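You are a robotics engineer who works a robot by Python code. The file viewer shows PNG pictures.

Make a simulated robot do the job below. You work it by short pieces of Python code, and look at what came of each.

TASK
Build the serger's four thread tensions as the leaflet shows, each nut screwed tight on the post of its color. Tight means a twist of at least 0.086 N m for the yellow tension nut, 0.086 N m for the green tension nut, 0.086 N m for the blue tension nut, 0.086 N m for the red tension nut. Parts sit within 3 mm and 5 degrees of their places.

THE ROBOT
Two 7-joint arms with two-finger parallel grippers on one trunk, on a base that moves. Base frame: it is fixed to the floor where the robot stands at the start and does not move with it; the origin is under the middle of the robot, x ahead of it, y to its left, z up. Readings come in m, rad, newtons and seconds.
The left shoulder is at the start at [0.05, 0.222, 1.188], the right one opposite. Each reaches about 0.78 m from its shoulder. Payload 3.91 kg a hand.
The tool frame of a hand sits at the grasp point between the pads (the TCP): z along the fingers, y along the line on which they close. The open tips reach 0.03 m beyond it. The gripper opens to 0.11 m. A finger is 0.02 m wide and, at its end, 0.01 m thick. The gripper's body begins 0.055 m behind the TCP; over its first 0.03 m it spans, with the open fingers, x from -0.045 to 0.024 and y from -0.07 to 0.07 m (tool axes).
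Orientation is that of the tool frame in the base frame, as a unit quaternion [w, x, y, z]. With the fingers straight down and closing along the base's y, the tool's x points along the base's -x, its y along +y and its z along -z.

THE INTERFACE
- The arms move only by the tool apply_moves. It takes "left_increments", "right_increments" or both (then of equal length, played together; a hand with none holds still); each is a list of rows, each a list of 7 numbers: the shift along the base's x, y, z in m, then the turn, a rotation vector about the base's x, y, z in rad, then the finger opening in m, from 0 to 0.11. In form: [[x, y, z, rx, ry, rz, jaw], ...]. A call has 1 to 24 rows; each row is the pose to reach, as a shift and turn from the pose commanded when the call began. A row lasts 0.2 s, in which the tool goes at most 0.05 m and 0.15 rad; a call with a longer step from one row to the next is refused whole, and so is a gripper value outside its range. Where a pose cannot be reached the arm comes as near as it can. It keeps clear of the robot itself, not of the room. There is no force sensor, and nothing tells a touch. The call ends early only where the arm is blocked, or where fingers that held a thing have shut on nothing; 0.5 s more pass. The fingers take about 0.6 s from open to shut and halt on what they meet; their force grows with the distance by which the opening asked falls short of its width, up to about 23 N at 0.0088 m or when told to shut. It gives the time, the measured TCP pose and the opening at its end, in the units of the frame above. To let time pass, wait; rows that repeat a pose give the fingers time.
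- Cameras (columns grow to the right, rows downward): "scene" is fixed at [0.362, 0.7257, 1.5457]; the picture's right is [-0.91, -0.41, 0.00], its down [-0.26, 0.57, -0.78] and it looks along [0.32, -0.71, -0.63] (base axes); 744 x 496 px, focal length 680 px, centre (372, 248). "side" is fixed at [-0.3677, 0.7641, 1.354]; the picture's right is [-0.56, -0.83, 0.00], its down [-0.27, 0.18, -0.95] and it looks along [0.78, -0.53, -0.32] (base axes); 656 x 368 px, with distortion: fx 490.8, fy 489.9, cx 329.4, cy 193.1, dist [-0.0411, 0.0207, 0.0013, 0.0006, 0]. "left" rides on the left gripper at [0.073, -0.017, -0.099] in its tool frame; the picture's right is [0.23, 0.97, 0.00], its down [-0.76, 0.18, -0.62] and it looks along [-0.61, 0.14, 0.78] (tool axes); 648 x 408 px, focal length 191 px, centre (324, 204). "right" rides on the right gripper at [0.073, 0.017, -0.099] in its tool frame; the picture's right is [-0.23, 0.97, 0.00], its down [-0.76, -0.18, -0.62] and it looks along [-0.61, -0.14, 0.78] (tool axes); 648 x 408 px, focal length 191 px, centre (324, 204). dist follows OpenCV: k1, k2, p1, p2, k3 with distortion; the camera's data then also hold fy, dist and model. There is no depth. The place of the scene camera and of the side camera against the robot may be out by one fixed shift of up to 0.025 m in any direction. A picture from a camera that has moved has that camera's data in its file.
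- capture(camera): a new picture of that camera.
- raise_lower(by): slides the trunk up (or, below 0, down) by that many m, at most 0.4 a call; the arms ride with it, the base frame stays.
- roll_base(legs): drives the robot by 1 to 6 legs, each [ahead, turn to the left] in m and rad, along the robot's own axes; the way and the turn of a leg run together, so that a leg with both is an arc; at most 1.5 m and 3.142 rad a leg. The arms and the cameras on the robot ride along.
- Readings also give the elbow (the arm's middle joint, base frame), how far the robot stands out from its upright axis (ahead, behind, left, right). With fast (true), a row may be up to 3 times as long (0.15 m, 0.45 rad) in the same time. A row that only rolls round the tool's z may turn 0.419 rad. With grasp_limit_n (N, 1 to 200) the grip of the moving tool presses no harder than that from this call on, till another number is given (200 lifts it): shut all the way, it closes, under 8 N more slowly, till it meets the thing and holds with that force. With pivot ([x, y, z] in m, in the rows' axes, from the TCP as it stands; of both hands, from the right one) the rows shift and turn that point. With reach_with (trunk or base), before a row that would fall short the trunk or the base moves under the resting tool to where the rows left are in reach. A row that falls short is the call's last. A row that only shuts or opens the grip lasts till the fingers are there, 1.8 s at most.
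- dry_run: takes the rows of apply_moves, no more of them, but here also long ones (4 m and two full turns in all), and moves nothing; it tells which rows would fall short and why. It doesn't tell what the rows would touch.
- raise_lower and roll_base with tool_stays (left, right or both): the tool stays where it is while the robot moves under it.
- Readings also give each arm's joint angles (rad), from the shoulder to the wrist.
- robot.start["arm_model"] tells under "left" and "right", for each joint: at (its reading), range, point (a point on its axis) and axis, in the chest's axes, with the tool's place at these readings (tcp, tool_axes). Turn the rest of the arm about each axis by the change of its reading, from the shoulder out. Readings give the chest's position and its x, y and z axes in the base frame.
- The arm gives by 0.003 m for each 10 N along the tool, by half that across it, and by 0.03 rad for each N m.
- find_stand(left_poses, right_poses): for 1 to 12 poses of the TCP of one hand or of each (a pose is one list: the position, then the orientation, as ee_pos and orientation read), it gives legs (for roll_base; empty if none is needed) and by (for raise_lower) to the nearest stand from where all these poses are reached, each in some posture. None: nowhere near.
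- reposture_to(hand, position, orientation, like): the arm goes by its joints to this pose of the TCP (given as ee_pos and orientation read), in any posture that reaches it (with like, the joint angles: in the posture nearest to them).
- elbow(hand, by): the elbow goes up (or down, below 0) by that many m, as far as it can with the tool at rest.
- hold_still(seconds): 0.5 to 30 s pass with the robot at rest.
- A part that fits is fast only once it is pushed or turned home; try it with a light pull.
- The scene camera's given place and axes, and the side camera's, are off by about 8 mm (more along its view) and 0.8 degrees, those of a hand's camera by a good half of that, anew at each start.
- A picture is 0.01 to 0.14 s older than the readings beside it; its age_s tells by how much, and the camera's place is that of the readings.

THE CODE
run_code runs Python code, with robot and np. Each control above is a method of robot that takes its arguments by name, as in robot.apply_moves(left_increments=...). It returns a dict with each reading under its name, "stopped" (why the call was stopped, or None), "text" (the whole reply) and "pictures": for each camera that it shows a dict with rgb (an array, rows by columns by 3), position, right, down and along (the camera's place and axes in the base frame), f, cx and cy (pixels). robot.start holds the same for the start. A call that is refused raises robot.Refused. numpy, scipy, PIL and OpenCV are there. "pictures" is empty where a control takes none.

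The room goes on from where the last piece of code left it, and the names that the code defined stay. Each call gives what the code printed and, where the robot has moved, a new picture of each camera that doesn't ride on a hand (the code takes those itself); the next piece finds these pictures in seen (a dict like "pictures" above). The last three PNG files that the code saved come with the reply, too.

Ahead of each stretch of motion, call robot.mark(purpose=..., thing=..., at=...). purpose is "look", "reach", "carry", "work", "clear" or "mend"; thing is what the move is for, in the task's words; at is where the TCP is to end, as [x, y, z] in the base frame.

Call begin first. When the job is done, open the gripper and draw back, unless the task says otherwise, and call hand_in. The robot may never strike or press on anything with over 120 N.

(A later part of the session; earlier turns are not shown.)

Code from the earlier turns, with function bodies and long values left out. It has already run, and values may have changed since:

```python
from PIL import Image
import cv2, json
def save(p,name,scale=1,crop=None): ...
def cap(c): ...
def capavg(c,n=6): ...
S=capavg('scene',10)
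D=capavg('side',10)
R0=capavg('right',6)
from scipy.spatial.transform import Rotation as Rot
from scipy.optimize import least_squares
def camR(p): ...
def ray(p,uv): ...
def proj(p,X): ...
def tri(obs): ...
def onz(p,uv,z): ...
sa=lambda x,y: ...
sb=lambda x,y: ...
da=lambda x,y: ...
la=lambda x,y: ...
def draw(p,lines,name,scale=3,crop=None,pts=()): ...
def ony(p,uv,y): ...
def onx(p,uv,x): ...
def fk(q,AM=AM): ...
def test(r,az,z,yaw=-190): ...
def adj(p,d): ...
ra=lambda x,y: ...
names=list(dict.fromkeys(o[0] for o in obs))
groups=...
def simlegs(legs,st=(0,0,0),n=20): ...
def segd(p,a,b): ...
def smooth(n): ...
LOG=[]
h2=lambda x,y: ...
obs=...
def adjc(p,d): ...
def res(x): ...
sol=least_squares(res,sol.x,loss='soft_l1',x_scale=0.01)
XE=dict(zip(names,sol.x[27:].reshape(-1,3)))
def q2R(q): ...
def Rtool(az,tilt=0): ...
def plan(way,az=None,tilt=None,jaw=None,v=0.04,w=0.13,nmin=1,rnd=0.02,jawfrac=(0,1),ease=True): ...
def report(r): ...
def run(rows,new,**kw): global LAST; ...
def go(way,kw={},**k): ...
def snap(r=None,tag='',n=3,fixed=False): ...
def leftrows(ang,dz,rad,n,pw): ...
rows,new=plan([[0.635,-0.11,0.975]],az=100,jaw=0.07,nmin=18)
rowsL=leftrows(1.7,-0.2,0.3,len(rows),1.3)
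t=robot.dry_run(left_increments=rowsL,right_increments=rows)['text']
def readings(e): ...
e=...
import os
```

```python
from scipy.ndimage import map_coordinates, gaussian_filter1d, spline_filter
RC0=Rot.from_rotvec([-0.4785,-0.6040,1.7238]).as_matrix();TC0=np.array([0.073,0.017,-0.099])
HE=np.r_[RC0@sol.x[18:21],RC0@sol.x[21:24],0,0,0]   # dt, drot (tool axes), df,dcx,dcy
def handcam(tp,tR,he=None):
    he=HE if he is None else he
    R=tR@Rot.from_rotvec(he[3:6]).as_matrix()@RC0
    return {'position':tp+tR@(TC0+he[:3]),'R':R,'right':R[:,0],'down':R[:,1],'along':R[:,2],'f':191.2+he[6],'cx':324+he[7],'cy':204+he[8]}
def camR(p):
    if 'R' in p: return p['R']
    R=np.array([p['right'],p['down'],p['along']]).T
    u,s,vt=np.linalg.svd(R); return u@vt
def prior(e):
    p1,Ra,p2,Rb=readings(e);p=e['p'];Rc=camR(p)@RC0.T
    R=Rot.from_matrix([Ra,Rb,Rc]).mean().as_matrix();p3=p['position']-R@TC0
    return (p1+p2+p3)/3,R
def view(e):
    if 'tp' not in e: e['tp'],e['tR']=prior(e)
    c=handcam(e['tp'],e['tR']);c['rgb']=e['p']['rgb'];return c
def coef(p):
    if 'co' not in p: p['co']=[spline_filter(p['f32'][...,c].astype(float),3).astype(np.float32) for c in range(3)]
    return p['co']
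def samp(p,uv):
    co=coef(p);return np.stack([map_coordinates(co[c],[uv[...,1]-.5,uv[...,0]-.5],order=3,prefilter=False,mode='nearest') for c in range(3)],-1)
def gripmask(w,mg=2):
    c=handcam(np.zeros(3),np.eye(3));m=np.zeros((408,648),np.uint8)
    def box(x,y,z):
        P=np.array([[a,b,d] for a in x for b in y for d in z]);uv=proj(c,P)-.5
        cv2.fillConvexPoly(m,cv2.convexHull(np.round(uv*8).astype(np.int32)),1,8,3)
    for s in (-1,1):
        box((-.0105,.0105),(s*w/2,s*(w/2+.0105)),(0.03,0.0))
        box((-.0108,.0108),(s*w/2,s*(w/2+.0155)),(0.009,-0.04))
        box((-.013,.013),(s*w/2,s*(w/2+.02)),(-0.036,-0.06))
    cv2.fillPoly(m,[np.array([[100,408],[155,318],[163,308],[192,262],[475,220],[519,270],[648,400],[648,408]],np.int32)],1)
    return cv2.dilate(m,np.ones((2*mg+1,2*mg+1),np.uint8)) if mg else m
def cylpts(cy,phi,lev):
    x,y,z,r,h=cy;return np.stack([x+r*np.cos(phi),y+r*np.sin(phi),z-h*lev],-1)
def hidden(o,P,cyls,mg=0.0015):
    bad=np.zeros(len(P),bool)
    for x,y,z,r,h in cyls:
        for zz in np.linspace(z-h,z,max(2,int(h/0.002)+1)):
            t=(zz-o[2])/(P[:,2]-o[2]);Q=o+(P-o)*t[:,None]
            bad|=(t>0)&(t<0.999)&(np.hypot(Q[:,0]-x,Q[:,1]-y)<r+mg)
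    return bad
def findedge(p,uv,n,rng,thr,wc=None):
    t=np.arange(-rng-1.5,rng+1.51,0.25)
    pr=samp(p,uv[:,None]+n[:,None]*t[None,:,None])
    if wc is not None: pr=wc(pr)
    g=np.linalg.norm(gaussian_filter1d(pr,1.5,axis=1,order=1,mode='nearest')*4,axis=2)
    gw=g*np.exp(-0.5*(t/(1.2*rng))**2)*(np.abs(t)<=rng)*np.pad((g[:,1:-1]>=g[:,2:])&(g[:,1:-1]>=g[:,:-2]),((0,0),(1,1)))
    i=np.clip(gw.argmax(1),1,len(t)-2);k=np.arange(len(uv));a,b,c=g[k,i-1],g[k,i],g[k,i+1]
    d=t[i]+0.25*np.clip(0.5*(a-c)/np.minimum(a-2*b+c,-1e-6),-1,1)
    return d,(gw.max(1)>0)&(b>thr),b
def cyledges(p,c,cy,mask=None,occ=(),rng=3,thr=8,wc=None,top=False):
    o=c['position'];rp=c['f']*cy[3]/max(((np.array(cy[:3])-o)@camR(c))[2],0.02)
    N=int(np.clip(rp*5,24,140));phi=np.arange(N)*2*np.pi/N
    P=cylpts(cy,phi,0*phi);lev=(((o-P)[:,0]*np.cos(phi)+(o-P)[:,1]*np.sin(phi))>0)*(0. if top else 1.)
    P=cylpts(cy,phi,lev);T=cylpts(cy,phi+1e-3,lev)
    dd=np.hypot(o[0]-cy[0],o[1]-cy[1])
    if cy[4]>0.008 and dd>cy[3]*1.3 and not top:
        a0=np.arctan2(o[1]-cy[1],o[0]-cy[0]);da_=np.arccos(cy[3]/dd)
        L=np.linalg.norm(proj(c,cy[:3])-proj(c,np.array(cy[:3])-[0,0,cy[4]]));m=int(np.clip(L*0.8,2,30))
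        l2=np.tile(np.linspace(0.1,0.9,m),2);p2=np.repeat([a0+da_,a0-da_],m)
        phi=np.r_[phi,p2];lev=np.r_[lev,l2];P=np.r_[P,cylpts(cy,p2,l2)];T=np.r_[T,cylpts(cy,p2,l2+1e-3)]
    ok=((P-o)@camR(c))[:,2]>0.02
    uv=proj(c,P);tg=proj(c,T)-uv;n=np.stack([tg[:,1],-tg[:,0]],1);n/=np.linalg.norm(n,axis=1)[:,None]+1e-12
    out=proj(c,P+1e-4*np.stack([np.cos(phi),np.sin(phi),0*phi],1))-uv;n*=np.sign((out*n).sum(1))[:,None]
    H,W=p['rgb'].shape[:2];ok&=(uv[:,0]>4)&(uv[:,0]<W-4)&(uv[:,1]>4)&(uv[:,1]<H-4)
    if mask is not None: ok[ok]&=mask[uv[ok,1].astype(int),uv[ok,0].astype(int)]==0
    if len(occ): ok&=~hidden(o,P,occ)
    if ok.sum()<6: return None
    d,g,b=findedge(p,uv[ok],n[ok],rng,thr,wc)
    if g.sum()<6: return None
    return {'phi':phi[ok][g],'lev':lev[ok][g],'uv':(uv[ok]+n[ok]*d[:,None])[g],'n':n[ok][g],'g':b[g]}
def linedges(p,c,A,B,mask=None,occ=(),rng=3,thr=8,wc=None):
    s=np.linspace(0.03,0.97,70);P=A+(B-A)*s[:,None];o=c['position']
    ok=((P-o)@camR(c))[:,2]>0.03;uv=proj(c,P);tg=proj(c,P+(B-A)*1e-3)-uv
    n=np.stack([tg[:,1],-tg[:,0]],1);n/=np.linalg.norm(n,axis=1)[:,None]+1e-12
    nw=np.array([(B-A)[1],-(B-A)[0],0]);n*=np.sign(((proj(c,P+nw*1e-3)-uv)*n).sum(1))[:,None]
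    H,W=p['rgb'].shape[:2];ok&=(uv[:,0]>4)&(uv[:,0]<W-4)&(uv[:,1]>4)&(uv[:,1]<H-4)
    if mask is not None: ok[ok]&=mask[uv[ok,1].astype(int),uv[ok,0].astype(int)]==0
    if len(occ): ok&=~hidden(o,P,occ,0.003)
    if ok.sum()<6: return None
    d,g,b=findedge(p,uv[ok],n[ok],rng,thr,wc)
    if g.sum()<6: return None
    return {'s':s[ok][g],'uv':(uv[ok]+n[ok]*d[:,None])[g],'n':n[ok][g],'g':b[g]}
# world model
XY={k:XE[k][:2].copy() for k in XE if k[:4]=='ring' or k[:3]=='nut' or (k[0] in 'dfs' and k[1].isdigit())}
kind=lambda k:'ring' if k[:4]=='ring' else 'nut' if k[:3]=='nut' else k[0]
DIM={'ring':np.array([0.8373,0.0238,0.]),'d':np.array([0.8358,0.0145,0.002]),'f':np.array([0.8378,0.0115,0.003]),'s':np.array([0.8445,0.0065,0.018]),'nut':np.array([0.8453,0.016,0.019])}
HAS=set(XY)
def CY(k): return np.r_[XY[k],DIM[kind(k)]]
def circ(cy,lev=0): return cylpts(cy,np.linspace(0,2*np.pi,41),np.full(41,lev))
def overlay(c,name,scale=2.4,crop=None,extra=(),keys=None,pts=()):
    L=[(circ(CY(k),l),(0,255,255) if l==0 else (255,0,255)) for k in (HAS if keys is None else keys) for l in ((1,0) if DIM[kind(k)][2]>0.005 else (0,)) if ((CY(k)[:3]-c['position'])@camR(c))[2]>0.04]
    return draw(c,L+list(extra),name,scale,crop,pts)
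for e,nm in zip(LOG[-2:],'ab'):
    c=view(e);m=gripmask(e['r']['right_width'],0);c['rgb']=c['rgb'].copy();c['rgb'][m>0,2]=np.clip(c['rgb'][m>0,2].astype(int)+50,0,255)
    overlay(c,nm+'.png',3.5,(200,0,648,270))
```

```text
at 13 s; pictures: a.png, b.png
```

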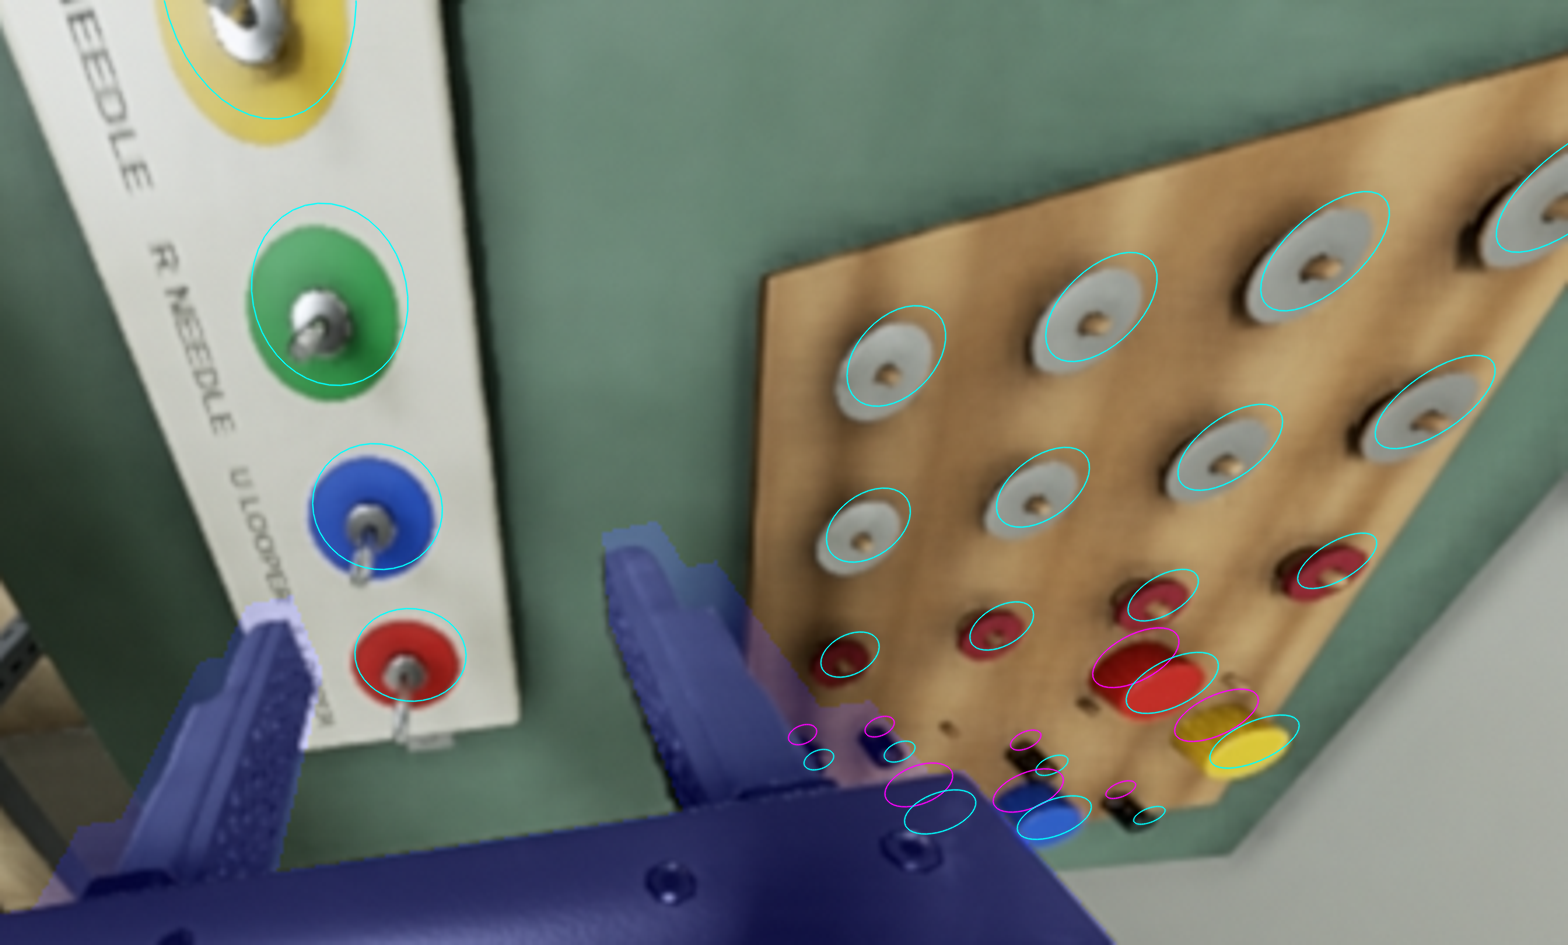

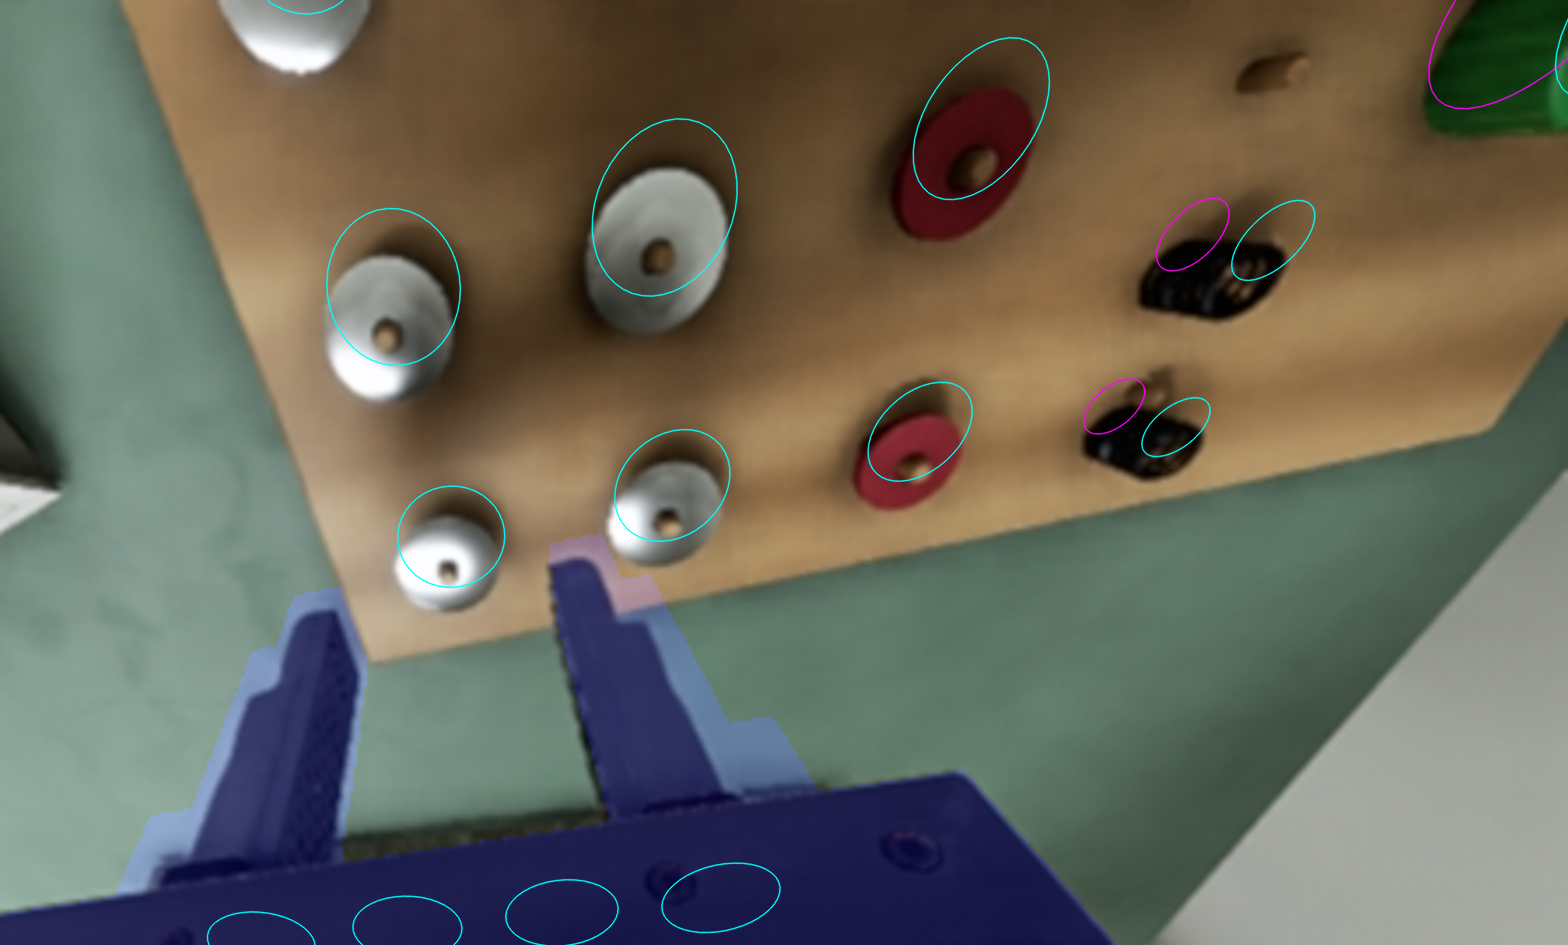

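```python
o35=lambda x,y:(200+x/3.5,y/3.5)
ob2=[(k,c,uv) for k,c,uv in obs if c in (0,1)]+[(k,2,uv) for k,c,uv in obs if c==3]+[(k,3,uv) for k,c,uv in obs if c==5]
ob2+=[(k,4,h2(*uv)) for k,uv in dict(ringY=(784,253),ringG=(712,259),ringB=(641,265),ringR=(573,271),d00=(672,408),d10=(626,413),d01=(678,441),d11=(635,446),f0=(582,419),tFR=(244,66)).items()]
ob2+=[(k,5,o35(*uv)) for k,uv in dict(ringG=(323,320),ringB=(371,521),ringR=(406,666),d00=(885,372),d01=(1088,322),d02=(1308,267),d10=(860,538),d11=(1033,500),d12=(1218,461),d13=(1420,417),f1=(993,635),bc1=(768,277)).items()]
ob2+=[(k,6,o35(*uv)) for k,uv in dict(d00=(447,566),d01=(389,332),d10=(665,516),d11=(657,255),f0=(910,465),f1=(970,168),bc1=(371,663),bc2=(1489,429)).items()]
def res(x):
    d=x[:12].reshape(2,6);he=np.r_[x[12:18],0,0,0];sh=x[18:21];X=dict(zip(names,x[21:].reshape(-1,3)))
    cs=[adj(c,d[i]+np.r_[sh,0,0,0]) for i,c in enumerate([S,D])]+[handcam(*pp,he) for pp in PRI]
    r=[(proj(cs[c],X[k])-uv)/0.7 for k,c,uv in ob2]
    r+=[d[:,:3].ravel()/0.006,d[:,3:].ravel()/0.009,he[:3]/0.003,he[3:6]/0.005,sh/0.012]
    for g in groups:
        z=np.array([X[k][2] for k in g]);r.append((z-z.mean())/0.0005)
    return np.concatenate(r)
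PRI=[prior(e) for e in LOG]
s2=least_squares(res,np.r_[sol.x[:12],np.zeros(6),sol.x[24:]],loss='soft_l1',x_scale=0.01)
print(s2.cost,s2.x[:21])
XE2=dict(zip(names,s2.x[21:].reshape(-1,3)))
HE=np.r_[s2.x[12:18],0,0,0];dS=s2.x[:6]+np.r_[s2.x[18:21],0,0,0];dD=s2.x[6:12]+np.r_[s2.x[18:21],0,0,0]
for k in XY:
    if k in XE2: XY[k]=XE2[k][:2].copy()
XY['d03']=2*XY['d02']-XY['d01']
for k in ['ringY','ringR','tipY','bc1','bc2','d00','f0','nutR','s0','tFR']:print(k,XE2[k])
DIM['ring'][0]=XE2['ringG'][2];DIM['d'][0]=XE2['d00'][2];DIM['f'][0]=XE2['f0'][2];DIM['nut'][0]=XE2['nutR'][2];DIM['s'][0]=XE2['bc1'][2]+0.018
for e,nm in zip(LOG[-2:],'ab'):
    c=view(e);m=gripmask(e['r']['right_width'],0);c['rgb']=c['rgb'].copy();c['rgb'][m>0,2]=np.clip(c['rgb'][m>0,2].astype(int)+50,0,255)
    overlay(c,nm+'.png',3.5,(200,0,648,270))
overlay(adj(S,dS),'c.png',5.5,(230,130,510,330));
```

```text
14.221463821254133 [-0.0006 -0.0042 -0.0012  0.0009  0.0094 -0.0078  0.0018  0.0041 -0.0004  0.0031 -0.0019  0.0057  0.0053 -0.0012 -0.0004  0.0065 -0.     -0.0013
  0.0051 -0.0002 -0.0071]
ringY [0.5917 0.0037 0.8358]
ringR [ 0.6138 -0.1938  0.8357]
tipY [0.5924 0.0031 0.8839]
bc1 [ 0.7383 -0.061   0.8239]
bc2 [ 0.7955 -0.3556  0.8239]
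d00 [ 0.7773 -0.0875  0.8354]
f0 [ 0.7991 -0.2019  0.8372]
nutR [ 0.9338 -0.2187  0.8439]
s0 [ 0.7999 -0.2565  0.8352]
tFR [ 0.4717 -0.4342  0.8139]
at 13 s; pictures: a.png, b.png, c.png
```

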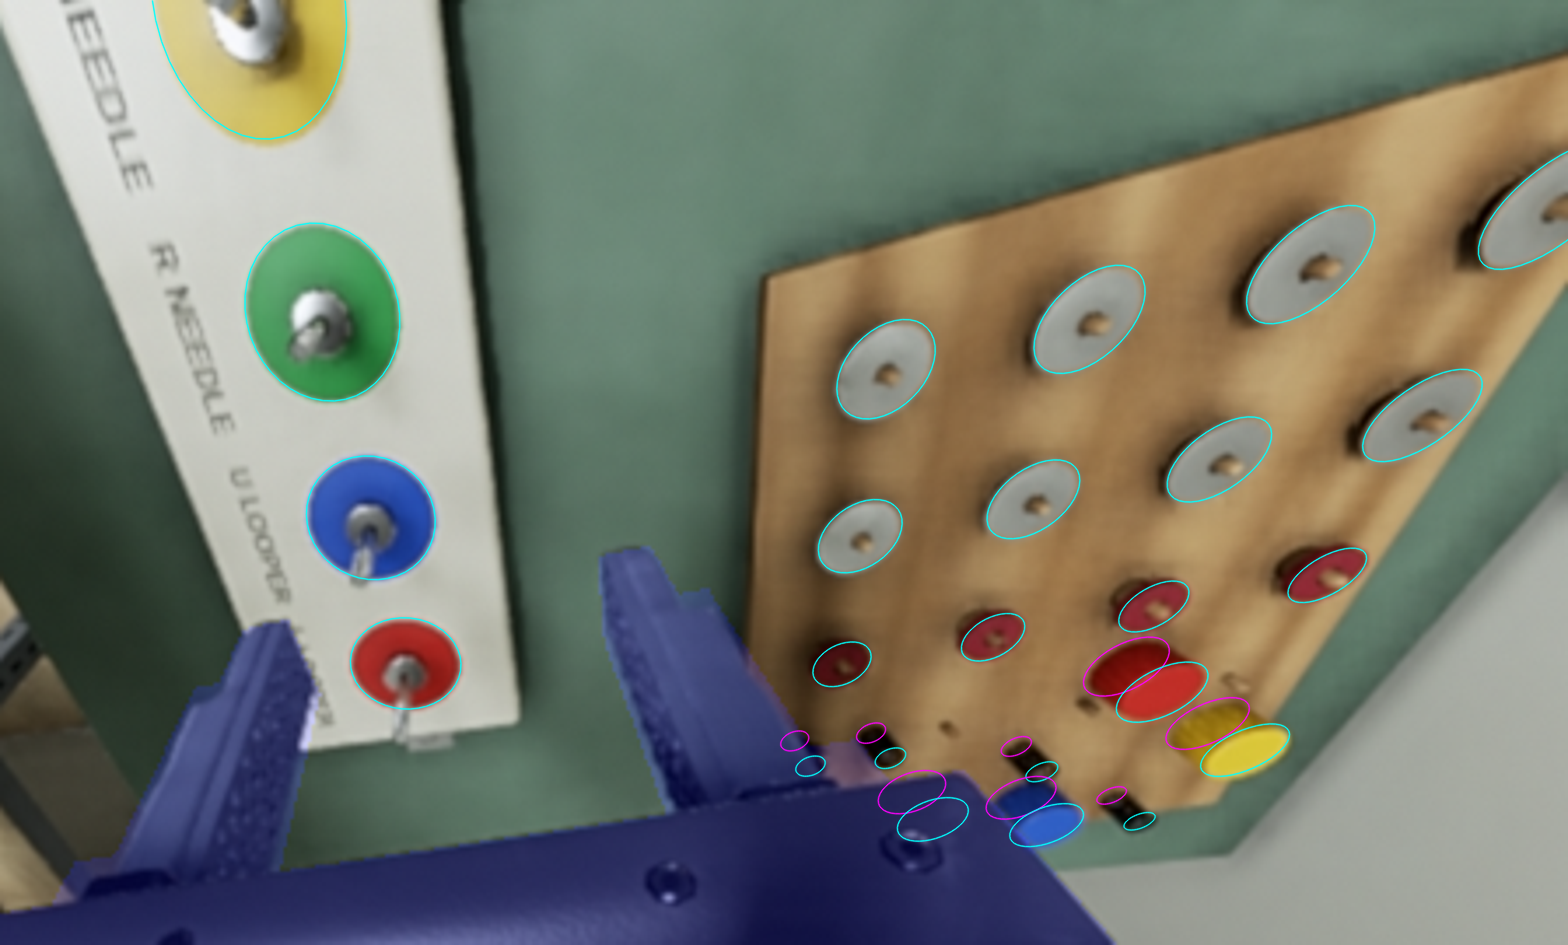

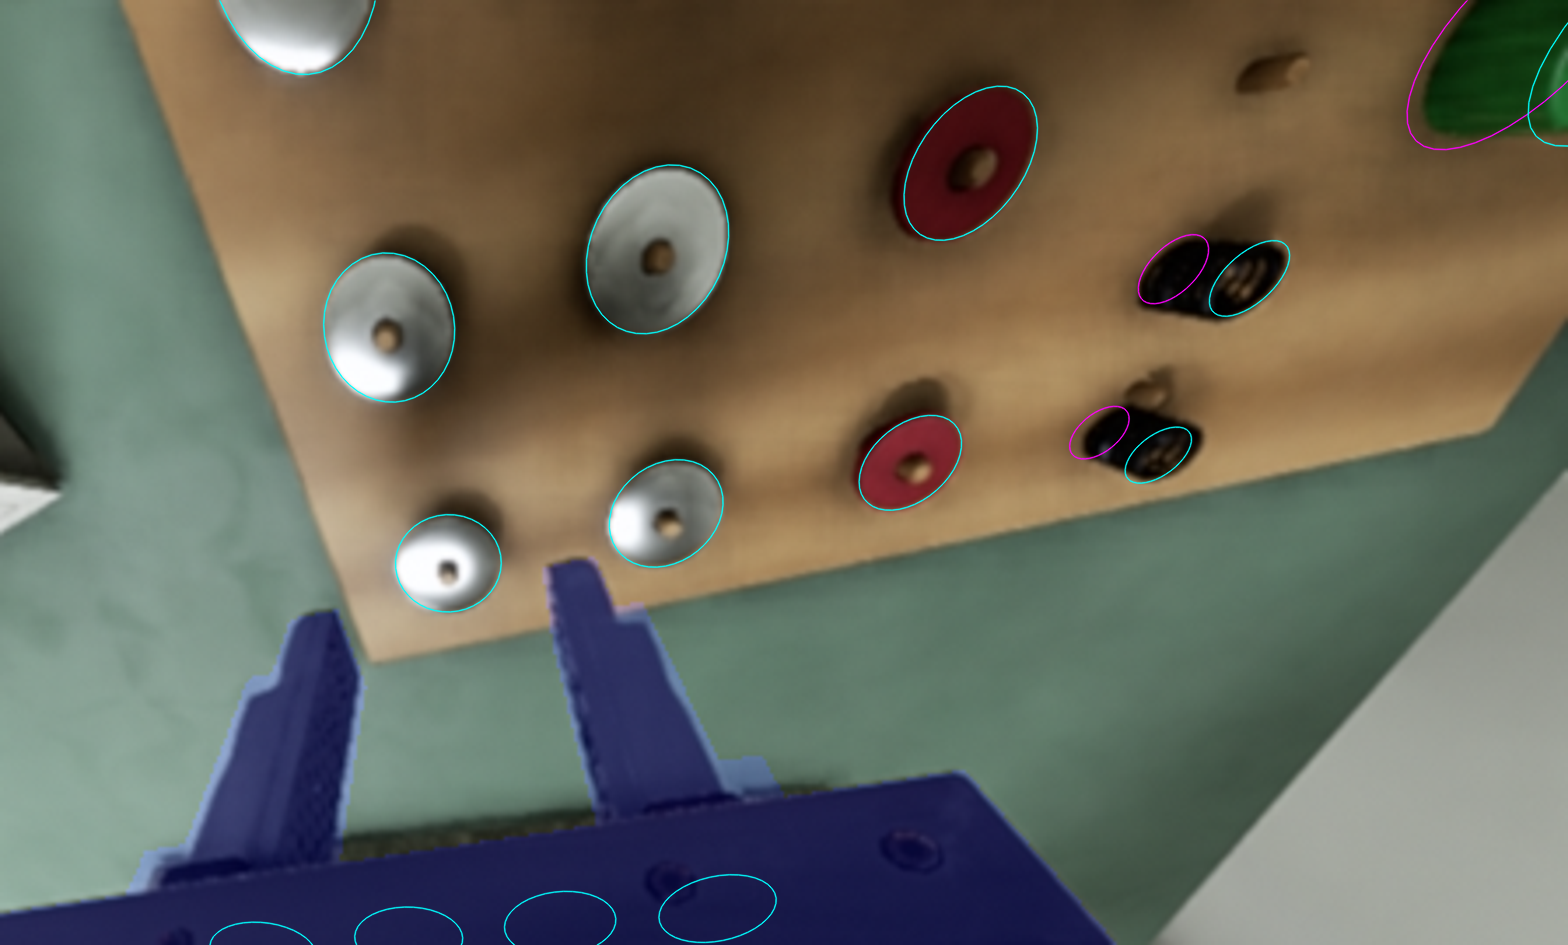

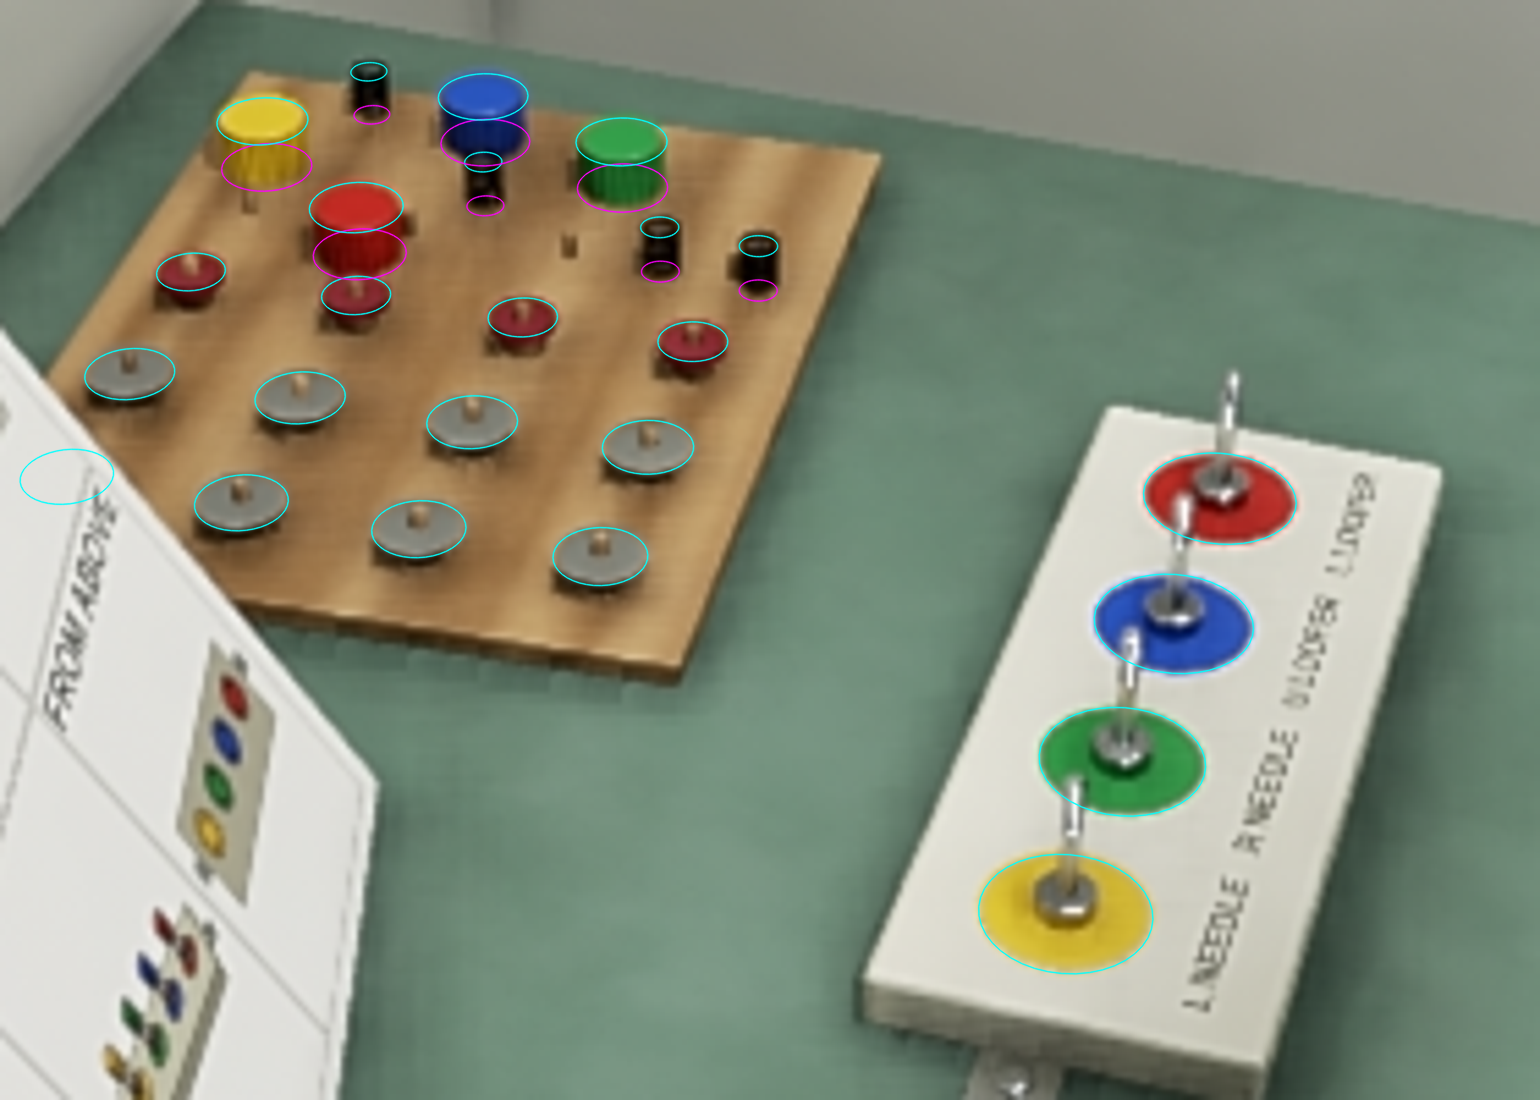

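```python
def rectfrom(c1,c2,depth,z):
    u=(c1-c2)[:2];L=np.linalg.norm(u);u/=L;v=np.array([u[1],-u[0]]);c=(c1+c2)[:2]/2+v*depth/2
    return np.array([c[0],c[1],np.arctan2(v[1],v[0]),depth/2,L/2,z])
RECT={'board':rectfrom(XE2['bc1'],XE2['bc2'],0.241,XE2['bc1'][2]),'plate':rectfrom(XE2['pc2'],XE2['pc3'],0.109,XE2['pc2'][2])}
SG=np.array([[1,-1],[1,1],[-1,1],[-1,-1]],float)
def rectpts(R_,ab):
    c,s=np.cos(R_[2]),np.sin(R_[2]);a=ab[...,0]*R_[3];b=ab[...,1]*R_[4]
    return np.stack([R_[0]+c*a-s*b,R_[1]+s*a+c*b,R_[5]+0*a],-1)
BIAS={};FIX={'S':dS.copy()}
STACK={k:[] for k in 'YGBR'}
def postcyls(k,stack):
    x,y=XY['ring'+k];z=DIM['ring'][0];L=[[x,y,z+0.008,0.009,0.008],[x,y,z+0.049,0.003,0.045]];n=len(stack[k])
    if n>=1:L.append([x,y,z+0.012,0.015,0.005])
    if n>=3:L.append([x,y,z+0.016,0.012,0.005])
    if n>=4:L.append([x,y,z+0.034,0.0075,0.02])
    if n>=5:L.append([x,y,z+0.054,0.016,0.024])
    return L
def state(): return {'has':set(HAS),'stack':{k:list(v) for k,v in STACK.items()},'held':None if HELD is None else dict(HELD)}
HELD=None
def heldcyl(e):
    h=e['st']['held'];P=e['tp']+e['tR']@h['t'];return np.r_[P,DIM[kind(h['k'])][1:]]
def measure(p,c,st,mask,rng,extra=(),skip=(),lines=True):
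    occ={k:[CY(k)] for k in st['has'] if kind(k)!='ring'};occ['posts']=[x for k in 'YGBR' for x in postcyls(k,st['stack'])];occ['x']=list(extra)
    out=[];o=c['position']
    for k in sorted(st['has']):
        if k in skip: continue
        cy=CY(k);pc=(cy[:3]-o)@camR(c)
        if pc[2]<0.03 or c['f']*cy[3]/pc[2]<(2.8 if c['f']>300 else 4.5): continue
        uv=proj(c,cy[:3])
        if not(-60<uv[0]<2*c['cx']+60 and -60<uv[1]<2*c['cy']):continue
        near=[x for j in occ if j!=k for x in occ[j] if j=='x' or np.hypot(x[0]-cy[0],x[1]-cy[1])<0.1]
        m=cyledges(p,c,cy,mask,near,rng,thr=7)
        if m: m['k']=k;out.append(m)
    if lines:
        allocc=[x for j in occ for x in occ[j]]
        for nm,R_ in RECT.items():
            for i in range(4):
                A,B=rectpts(R_,SG[i]),rectpts(R_,SG[(i+1)%4]);nw=np.array([(B-A)[1],-(B-A)[0],0])
                if (o-A)@nw>-0.002 or np.linalg.norm((A+B)/2-o)>0.4*c['f']/191: continue
                m=linedges(p,c,A,B,mask,allocc,rng,thr=6)
                if m: m['k']=nm;m['ab']=SG[i]+m['s'][:,None]*(SG[(i+1)%4]-SG[i]);out.append(m)
    return out
def mhand(e,rng=2.5):
    c=view(e);st=e['st'];ex=[]
    if st['held']: cy=heldcyl(e);cy[3]+=0.001;ex=[cy]
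    e['m']=measure(e['p'],c,st,gripmask(e['r']['right_width'],4),rng,ex,skip=e.get('skip',()));return e['m']
def mjac(c,m,ct,cy=None):
    k=m['k'];o=c['position'];R=camR(c)
    if k in RECT: P=rectpts(RECT[k],m['ab']);kd=k
    else: P=cylpts(CY(k) if cy is None else cy,m['phi'],m['lev']);kd=kind(k)
    pc=(P-o)@R;xy=pc[:,:2]/pc[:,2:];n=m['n'];bk=('b',kd,ct)
    r=(n*(c['f']*xy+[c['cx'],c['cy']]-m['uv'])).sum(1)+BIAS.get(bk,0)
    g=(c['f']/pc[:,2:]*np.c_[n,-(n*xy).sum(1)])@R.T
    J={bk:np.ones((len(r),1))}
    if k in RECT:
        R_=RECT[k];cs,sn=np.cos(R_[2]),np.sin(R_[2])
        J[('rect',k)]=np.c_[g[:,0],g[:,1],-g[:,0]*(P[:,1]-R_[1])+g[:,1]*(P[:,0]-R_[0]),m['ab'][:,0]*(g[:,0]*cs+g[:,1]*sn),m['ab'][:,1]*(-g[:,0]*sn+g[:,1]*cs),g[:,2]]
    else:
        J[('xy',k)]=g[:,:2];J[('dim',kd)]=np.c_[g[:,2],g[:,0]*np.cos(m['phi'])+g[:,1]*np.sin(m['phi']),-g[:,2]*m['lev']]
    sig={'ring':0.08,'d':0.15,'f':0.15,'s':0.35,'nut':0.3,'board':0.2,'plate':0.2}[kd]*np.sqrt(max(len(r)/(3 if k in RECT else 8),1))
    w=1/sig/np.sqrt(1+(r/ROB)**2)
    return r,w,g,P,xy,J
ROB=0.35
SP,SR=0.0005,0.001
def getp(k):
    if k=='he':return HE
    if k=='S':return FIX['S']
    return {'xy':XY,'dim':DIM,'rect':RECT}[k[0]][k[1]]
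DIM0={k:v.copy() for k,v in DIM.items()}
EXTRA=[]
def BA(es,it=6,verbose=True):
    global COV,IDX
    for _ in range(it):
        blocks=[]
        for i,e in enumerate(es):
            c=view(e);o=c['position']
            for m in e['m']:
                r,w,g,P,xy,J=mjac(c,m,'h')
                J[('pose',i)]=np.c_[-g,-np.cross(P-e['tp'],g)]
                J['he']=np.c_[-g@e['tR'],-np.cross(P-o,g)@e['tR'],(m['n']*xy).sum(1),m['n']]
                blocks.append((r,w,J))
            if 'pr' not in e:e['pr']=prior(e)
            blocks.append((np.r_[e['tp']-e['pr'][0],Rot.from_matrix(e['tR']@e['pr'][1].T).as_rotvec()],1/np.r_[[SP]*3,[SR]*3],{('pose',i):np.eye(6)}))
        c=adj(S,FIX['S'])
        for m in MS:
            r,w,g,P,xy,J=mjac(c,m,'s');J['S']=np.c_[-g,-np.cross(P-c['position'],g)];blocks.append((r,w,J))
        blocks.append((FIX['S'].copy(),1/np.r_[[.015]*3,[.01]*3],{'S':np.eye(6)}))
        blocks.append((HE.copy(),1/np.r_[[.004]*3,[.006]*3,0.1,0.2,0.2],{'he':np.eye(9)}))
        for kd in DIM: blocks.append((DIM[kd]-DIM0[kd],1/np.array([0.01,0.003,1e-6 if kd=='ring' else 0.002]),{('dim',kd):np.eye(3)}))
        for k in XY: blocks.append((np.zeros(2),np.full(2,100.),{('xy',k):np.eye(2)}))
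        for k in RECT: blocks.append((np.zeros(6),np.full(6,100.),{('rect',k):np.eye(6)}))
        for a,b,c_ in ('YGB','GBR'):
            blocks.append((XY['ring'+a]-2*XY['ring'+b]+XY['ring'+c_],np.full(2,1/0.0001),{('xy','ring'+a):np.eye(2),('xy','ring'+b):-2*np.eye(2),('xy','ring'+c_):np.eye(2)}))
        for fn in EXTRA: blocks+=fn()
        for k in {k for b in blocks for k in b[2] if k[0]=='b'}: blocks.append((np.array([BIAS.get(k,0.)]),np.array([1/0.2]),{k:np.eye(1)}))
        IDX={};N=0
        for b in blocks:
            for k,J in b[2].items():
                if k not in IDX: IDX[k]=np.arange(N,N+J.shape[1]);N+=J.shape[1]
        H=np.zeros((N,N));G=np.zeros(N)
        for r,w,J in blocks:
            ii=np.concatenate([IDX[k] for k in J]);A=np.concatenate(list(J.values()),1)*w[:,None]
            H[np.ix_(ii,ii)]+=A.T@A;G[ii]+=A.T@(r*w)
        COV=np.linalg.inv(H);dx=-COV@G
        for k,ii in IDX.items():
            if k[0]=='pose': e=es[k[1]];e['tp']=e['tp']+dx[ii[:3]];e['tR']=Rot.from_rotvec(dx[ii[3:]]).as_matrix()@e['tR']
            elif k[0]=='b': BIAS[k]=BIAS.get(k,0)+dx[ii[0]]
            else: getp(k)[:]+=dx[ii]
def poseinfo(e):
    c=view(e);rs=np.concatenate([mjac(c,m,'h')[0] for m in e['m']]) if e['m'] else np.zeros(1)
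    s=f"{e['tag']}: n {len(e['m'])} med {np.median(np.abs(rs)):.2f} vis-read {np.round((e['tp']-e['pr'][0])*1e3,1)} {np.round(Rot.from_matrix(e['tR']@e['pr'][1].T).as_rotvec()*1e3,1)}"
    if 'cmd' in e: s+=f" vis-cmd {np.round((e['tp']-e['cmd']['p'])*1e3,2)} {np.round(Rot.from_matrix(e['tR']@Rtool(float(e['cmd']['az']),float(e['cmd']['tilt'])).as_matrix().T).as_rotvec()*1e3,1)}"
    return s
def modelinfo():
    sd=lambda k:np.sqrt(np.diag(COV)[IDX[k]])
    print('HE',HE[:6]*1e3,HE[6:],'sd',sd('he')[:6]*1e3)
    for k in DIM:print(k,DIM[k]*1e3,sd(('dim',k))*1e3)
    print(RECT,{k:round(float(v),2) for k,v in BIAS.items()})
for e in LOG:e['st']=state()
ES=LOG[1:]
for rng,ROB in ((3.5,1.0),(2.5,0.5),(2,0.35)):
    for e in ES:mhand(e,rng)
    MS=measure(S,adj(S,FIX['S']),LOG[0]['st'],None,min(rng,2),skip=('d03',))
    BA(ES)
for e in ES:print(poseinfo(e))
modelinfo()
for k in XY:print(k,XY[k]*1e3)
def showm(e,name,scale=3.5,crop=(200,0,648,270),ms=None,extra=(),pts=()):
    im=overlay(view(e),name,scale,crop,keys=e['st']['has'],extra=extra,pts=pts)
    for m in (e['m'] if ms is None else ms):
        for u in m['uv']: cv2.circle(im,tuple(np.round((u-crop[:2])*scale-.5).astype(int).tolist()),1,(255,255,0),-1)
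    Image.fromarray(im).save(name)
showm(LOG[-2],'a.png');showm(LOG[-1],'b.png')
```

```text
roll1: n 3 med 0.08 vis-read [ 0.1 -0.2 -0.4] [-0.8  0.5 -0.8]
roll2: n 14 med 0.08 vis-read [-0.   0.1  0.3] [-0.1  0.4 -1.2]
way1: n 21 med 0.10 vis-read [-0.1  0.2  0.3] [-0.1 -1.   1.5] vis-cmd [-0.21 -0.3  -0.72] [-2.2  0.8 -1.2]
hover d00: n 12 med 0.14 vis-read [ 0.  -0.1 -0.2] [0.1 0.4 0.5] vis-cmd [ 0.58  0.54 -0.33] [-4.5  0.4  0.3]
HE [ 4.7266 -0.6681 -0.4625  6.9372  2.5732  0.3213] [-0.0098  0.0696  0.0669] sd [0.5538 0.5473 2.7568 0.8147 1.0703 2.4105]
ring [835.4852  24.1863   0.    ] [2.7708 0.0685 0.001 ]
d [835.9214  14.0714   0.62  ] [2.7697 0.0478 0.1131]
f [837.8781  11.482    0.396 ] [2.7724 0.0617 0.1716]
s [842.4339   6.5687  16.6339] [2.7904 0.1356 0.3427]
nut [843.9346  15.1019  18.737 ] [2.789  0.1992 0.3269]
{'board': array([ 0.8845, -0.1857,  0.1912,  0.12  ,  0.1501,  0.8239]), 'plate': array([ 0.5938, -0.0949,  0.1093,  0.0545,  0.1413,  0.8339])} {('b', 'ring', 'h'): -0.62, ('b', 'd', 'h'): 0.06, ('b', 'f', 'h'): -0.2, ('b', 'nut', 'h'): -0.24, ('b', 'plate', 'h'): 0.03, ('b', 's', 'h'): -0.03, ('b', 'board', 'h'): -0.05, ('b', 'd', 's'): -0.0, ('b', 'f', 's'): -0.11, ('b', 'nut', 's'): -0.13, ('b', 'ring', 's'): -0.38, ('b', 's', 's'): 0.03, ('b', 'board', 's'): -0.0, ('b', 'plate', 's'): 0.01}
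ringY [592.0963   2.594 ]
ringG [599.3928 -62.9292]
ringB [ 606.6928 -128.5201]
ringR [ 613.9848 -194.1306]
nutY [ 992.8385 -256.0459]
nutB [ 929.6441 -303.2076]
nutG [ 870.2467 -295.8301]
nutR [ 934.1879 -218.259 ]
d00 [777.1573 -87.7709]
d01 [834.1861 -76.8751]
d02 [890.982  -65.6875]
d10 [ 788.2195 -144.8513]
d11 [ 845.2482 -133.8095]
d12 [ 902.132  -122.7067]
d13 [ 959.1098 -111.6432]
f0 [ 799.1996 -201.7342]
f1 [ 856.1531 -190.7405]
f2 [ 913.0968 -179.6485]
f3 [ 970.3139 -168.718 ]
s0 [ 800.4253 -258.0742]
s1 [ 834.4888 -252.2299]
s2 [ 909.699  -265.6375]
s3 [ 975.625  -303.4878]
d03 [947.909 -54.52 ]
at 13 s; pictures: a.png, b.png
```

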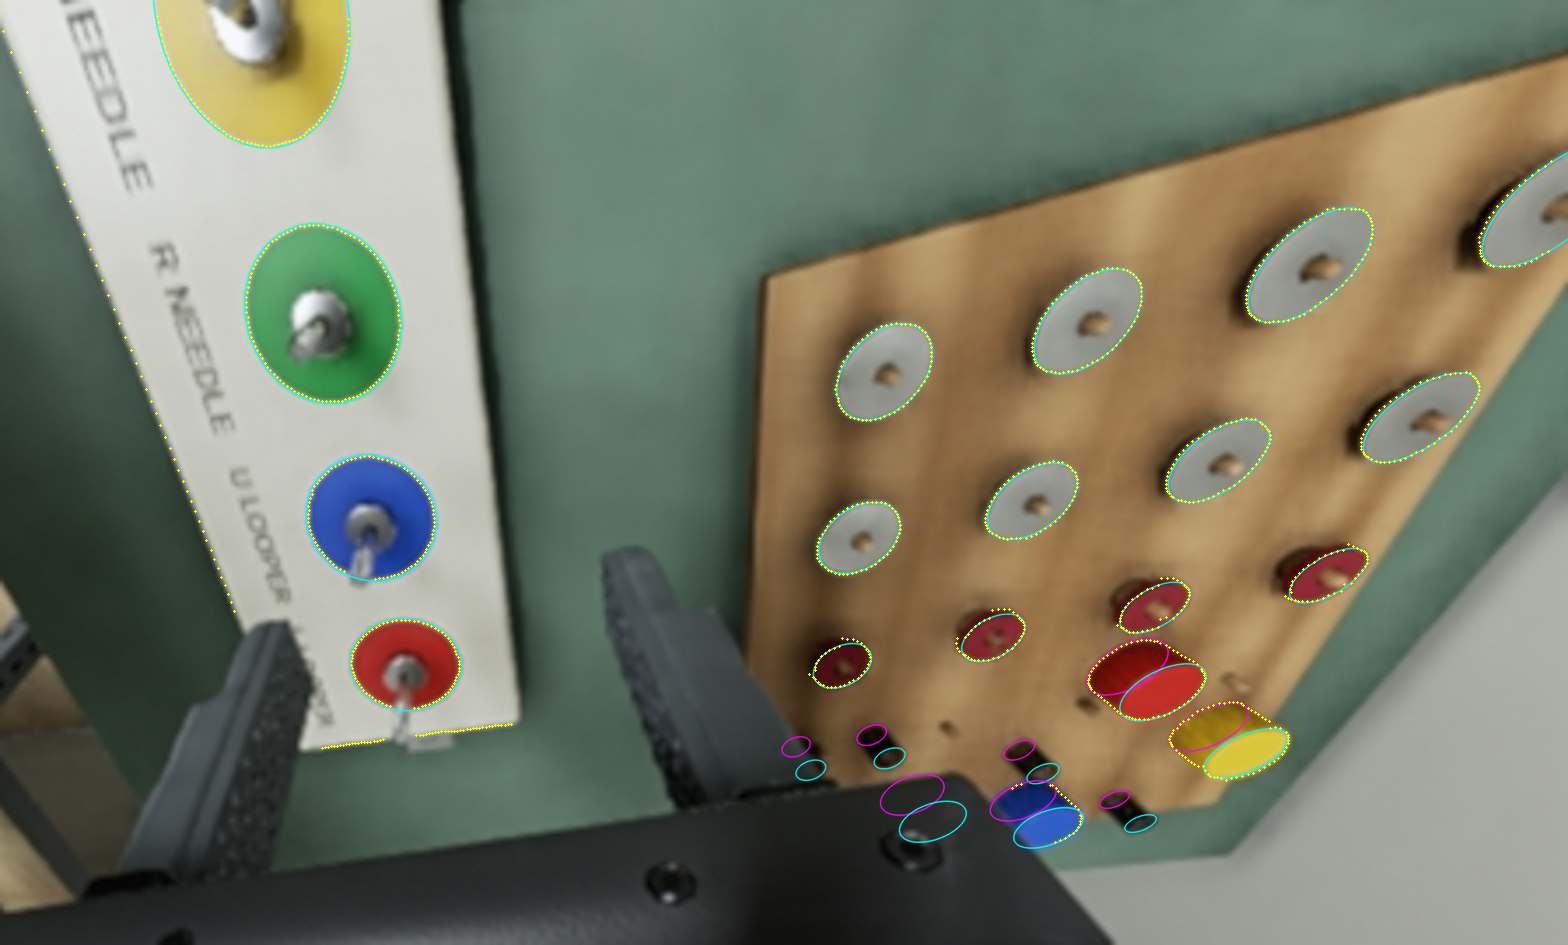

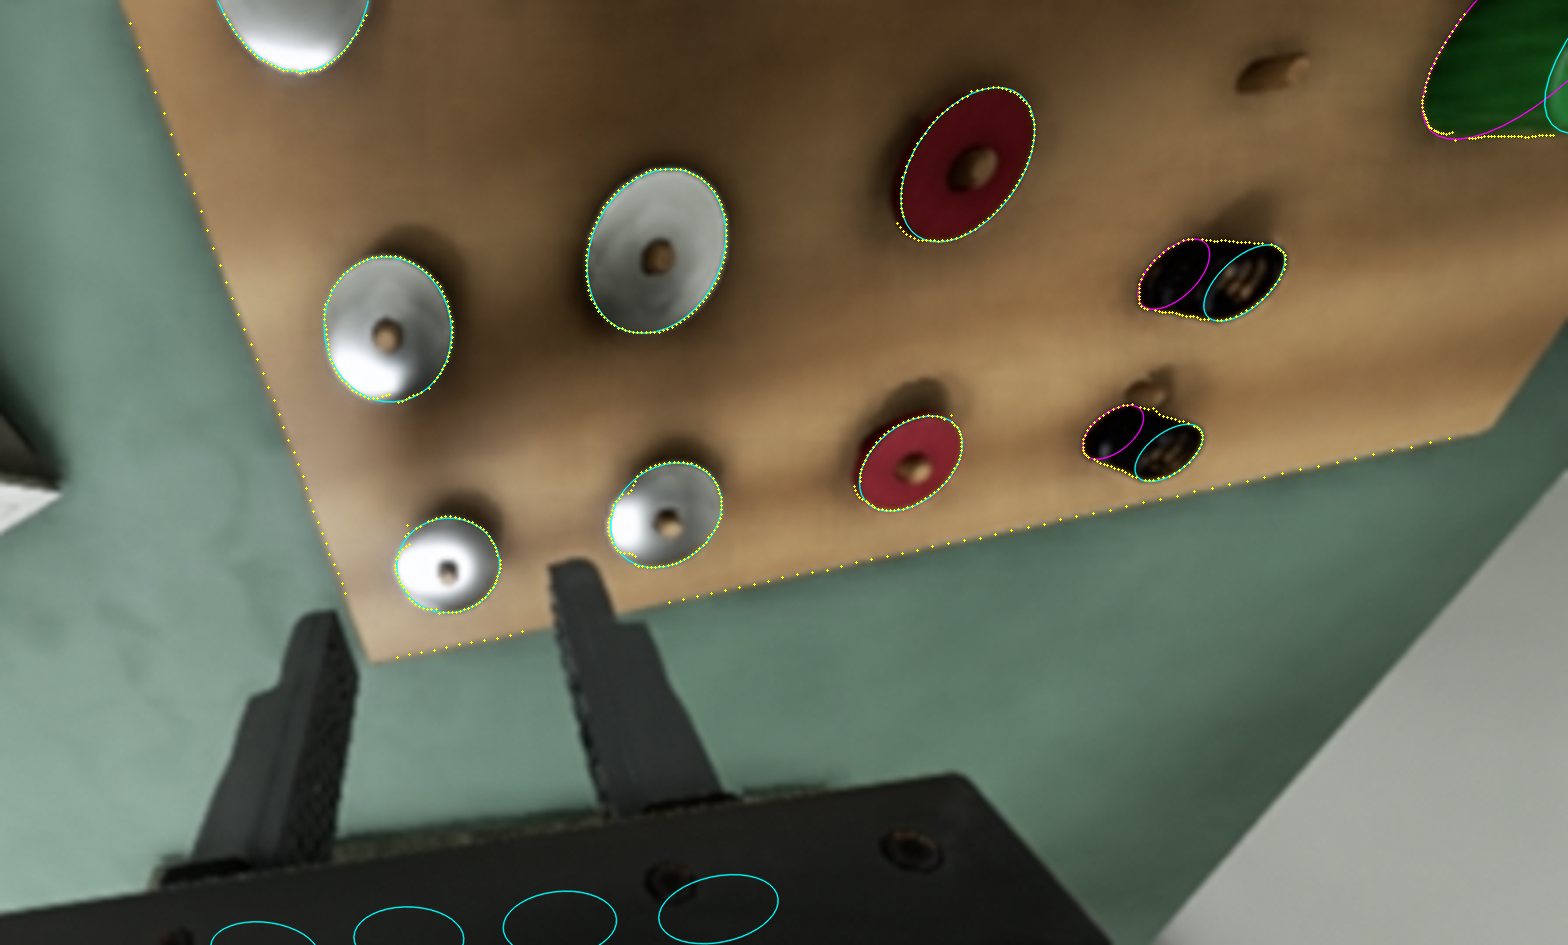

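```python
def fingerlines(e,zt=0.03):
    w=e['r']['right_width'];L=[]
    for s in (-1,1):
        P=np.array([[.01,s*w/2,0],[.01,s*w/2,zt],[-.01,s*w/2,zt],[-.01,s*w/2,0]])
        L.append((e['tp']+P@e['tR'].T,(255,0,0)))
        P=np.array([[.01,s*w/2,zt],[.01,s*(w/2+.01),zt],[-.01,s*(w/2+.01),zt],[-.01,s*w/2,zt]])
        L.append((e['tp']+P@e['tR'].T,(255,255,0)))
    return L
def bright(c,g=0.6):
    c=dict(c);c['rgb']=(255*(c['rgb']/255.)**g).astype(np.uint8);return c
e=LOG[1];draw(bright(view(e)),fingerlines(e),'a.png',8,(235,135,435,225))
def sview(e): 
    c=adj(S,FIX['S']);c['rgb']=e['S']['rgb'];return c
e=LOG[3];a=draw(bright(sview(e)),fingerlines(e),'b.png',12,(385,160,470,210))
e=LOG[4];b=draw(bright(sview(e)),fingerlines(e),'b.png',12,(315,190,360,240))
save(np.hstack([a,b]),'b.png')
```

```text
at 13 s; pictures: a.png, b.png
```

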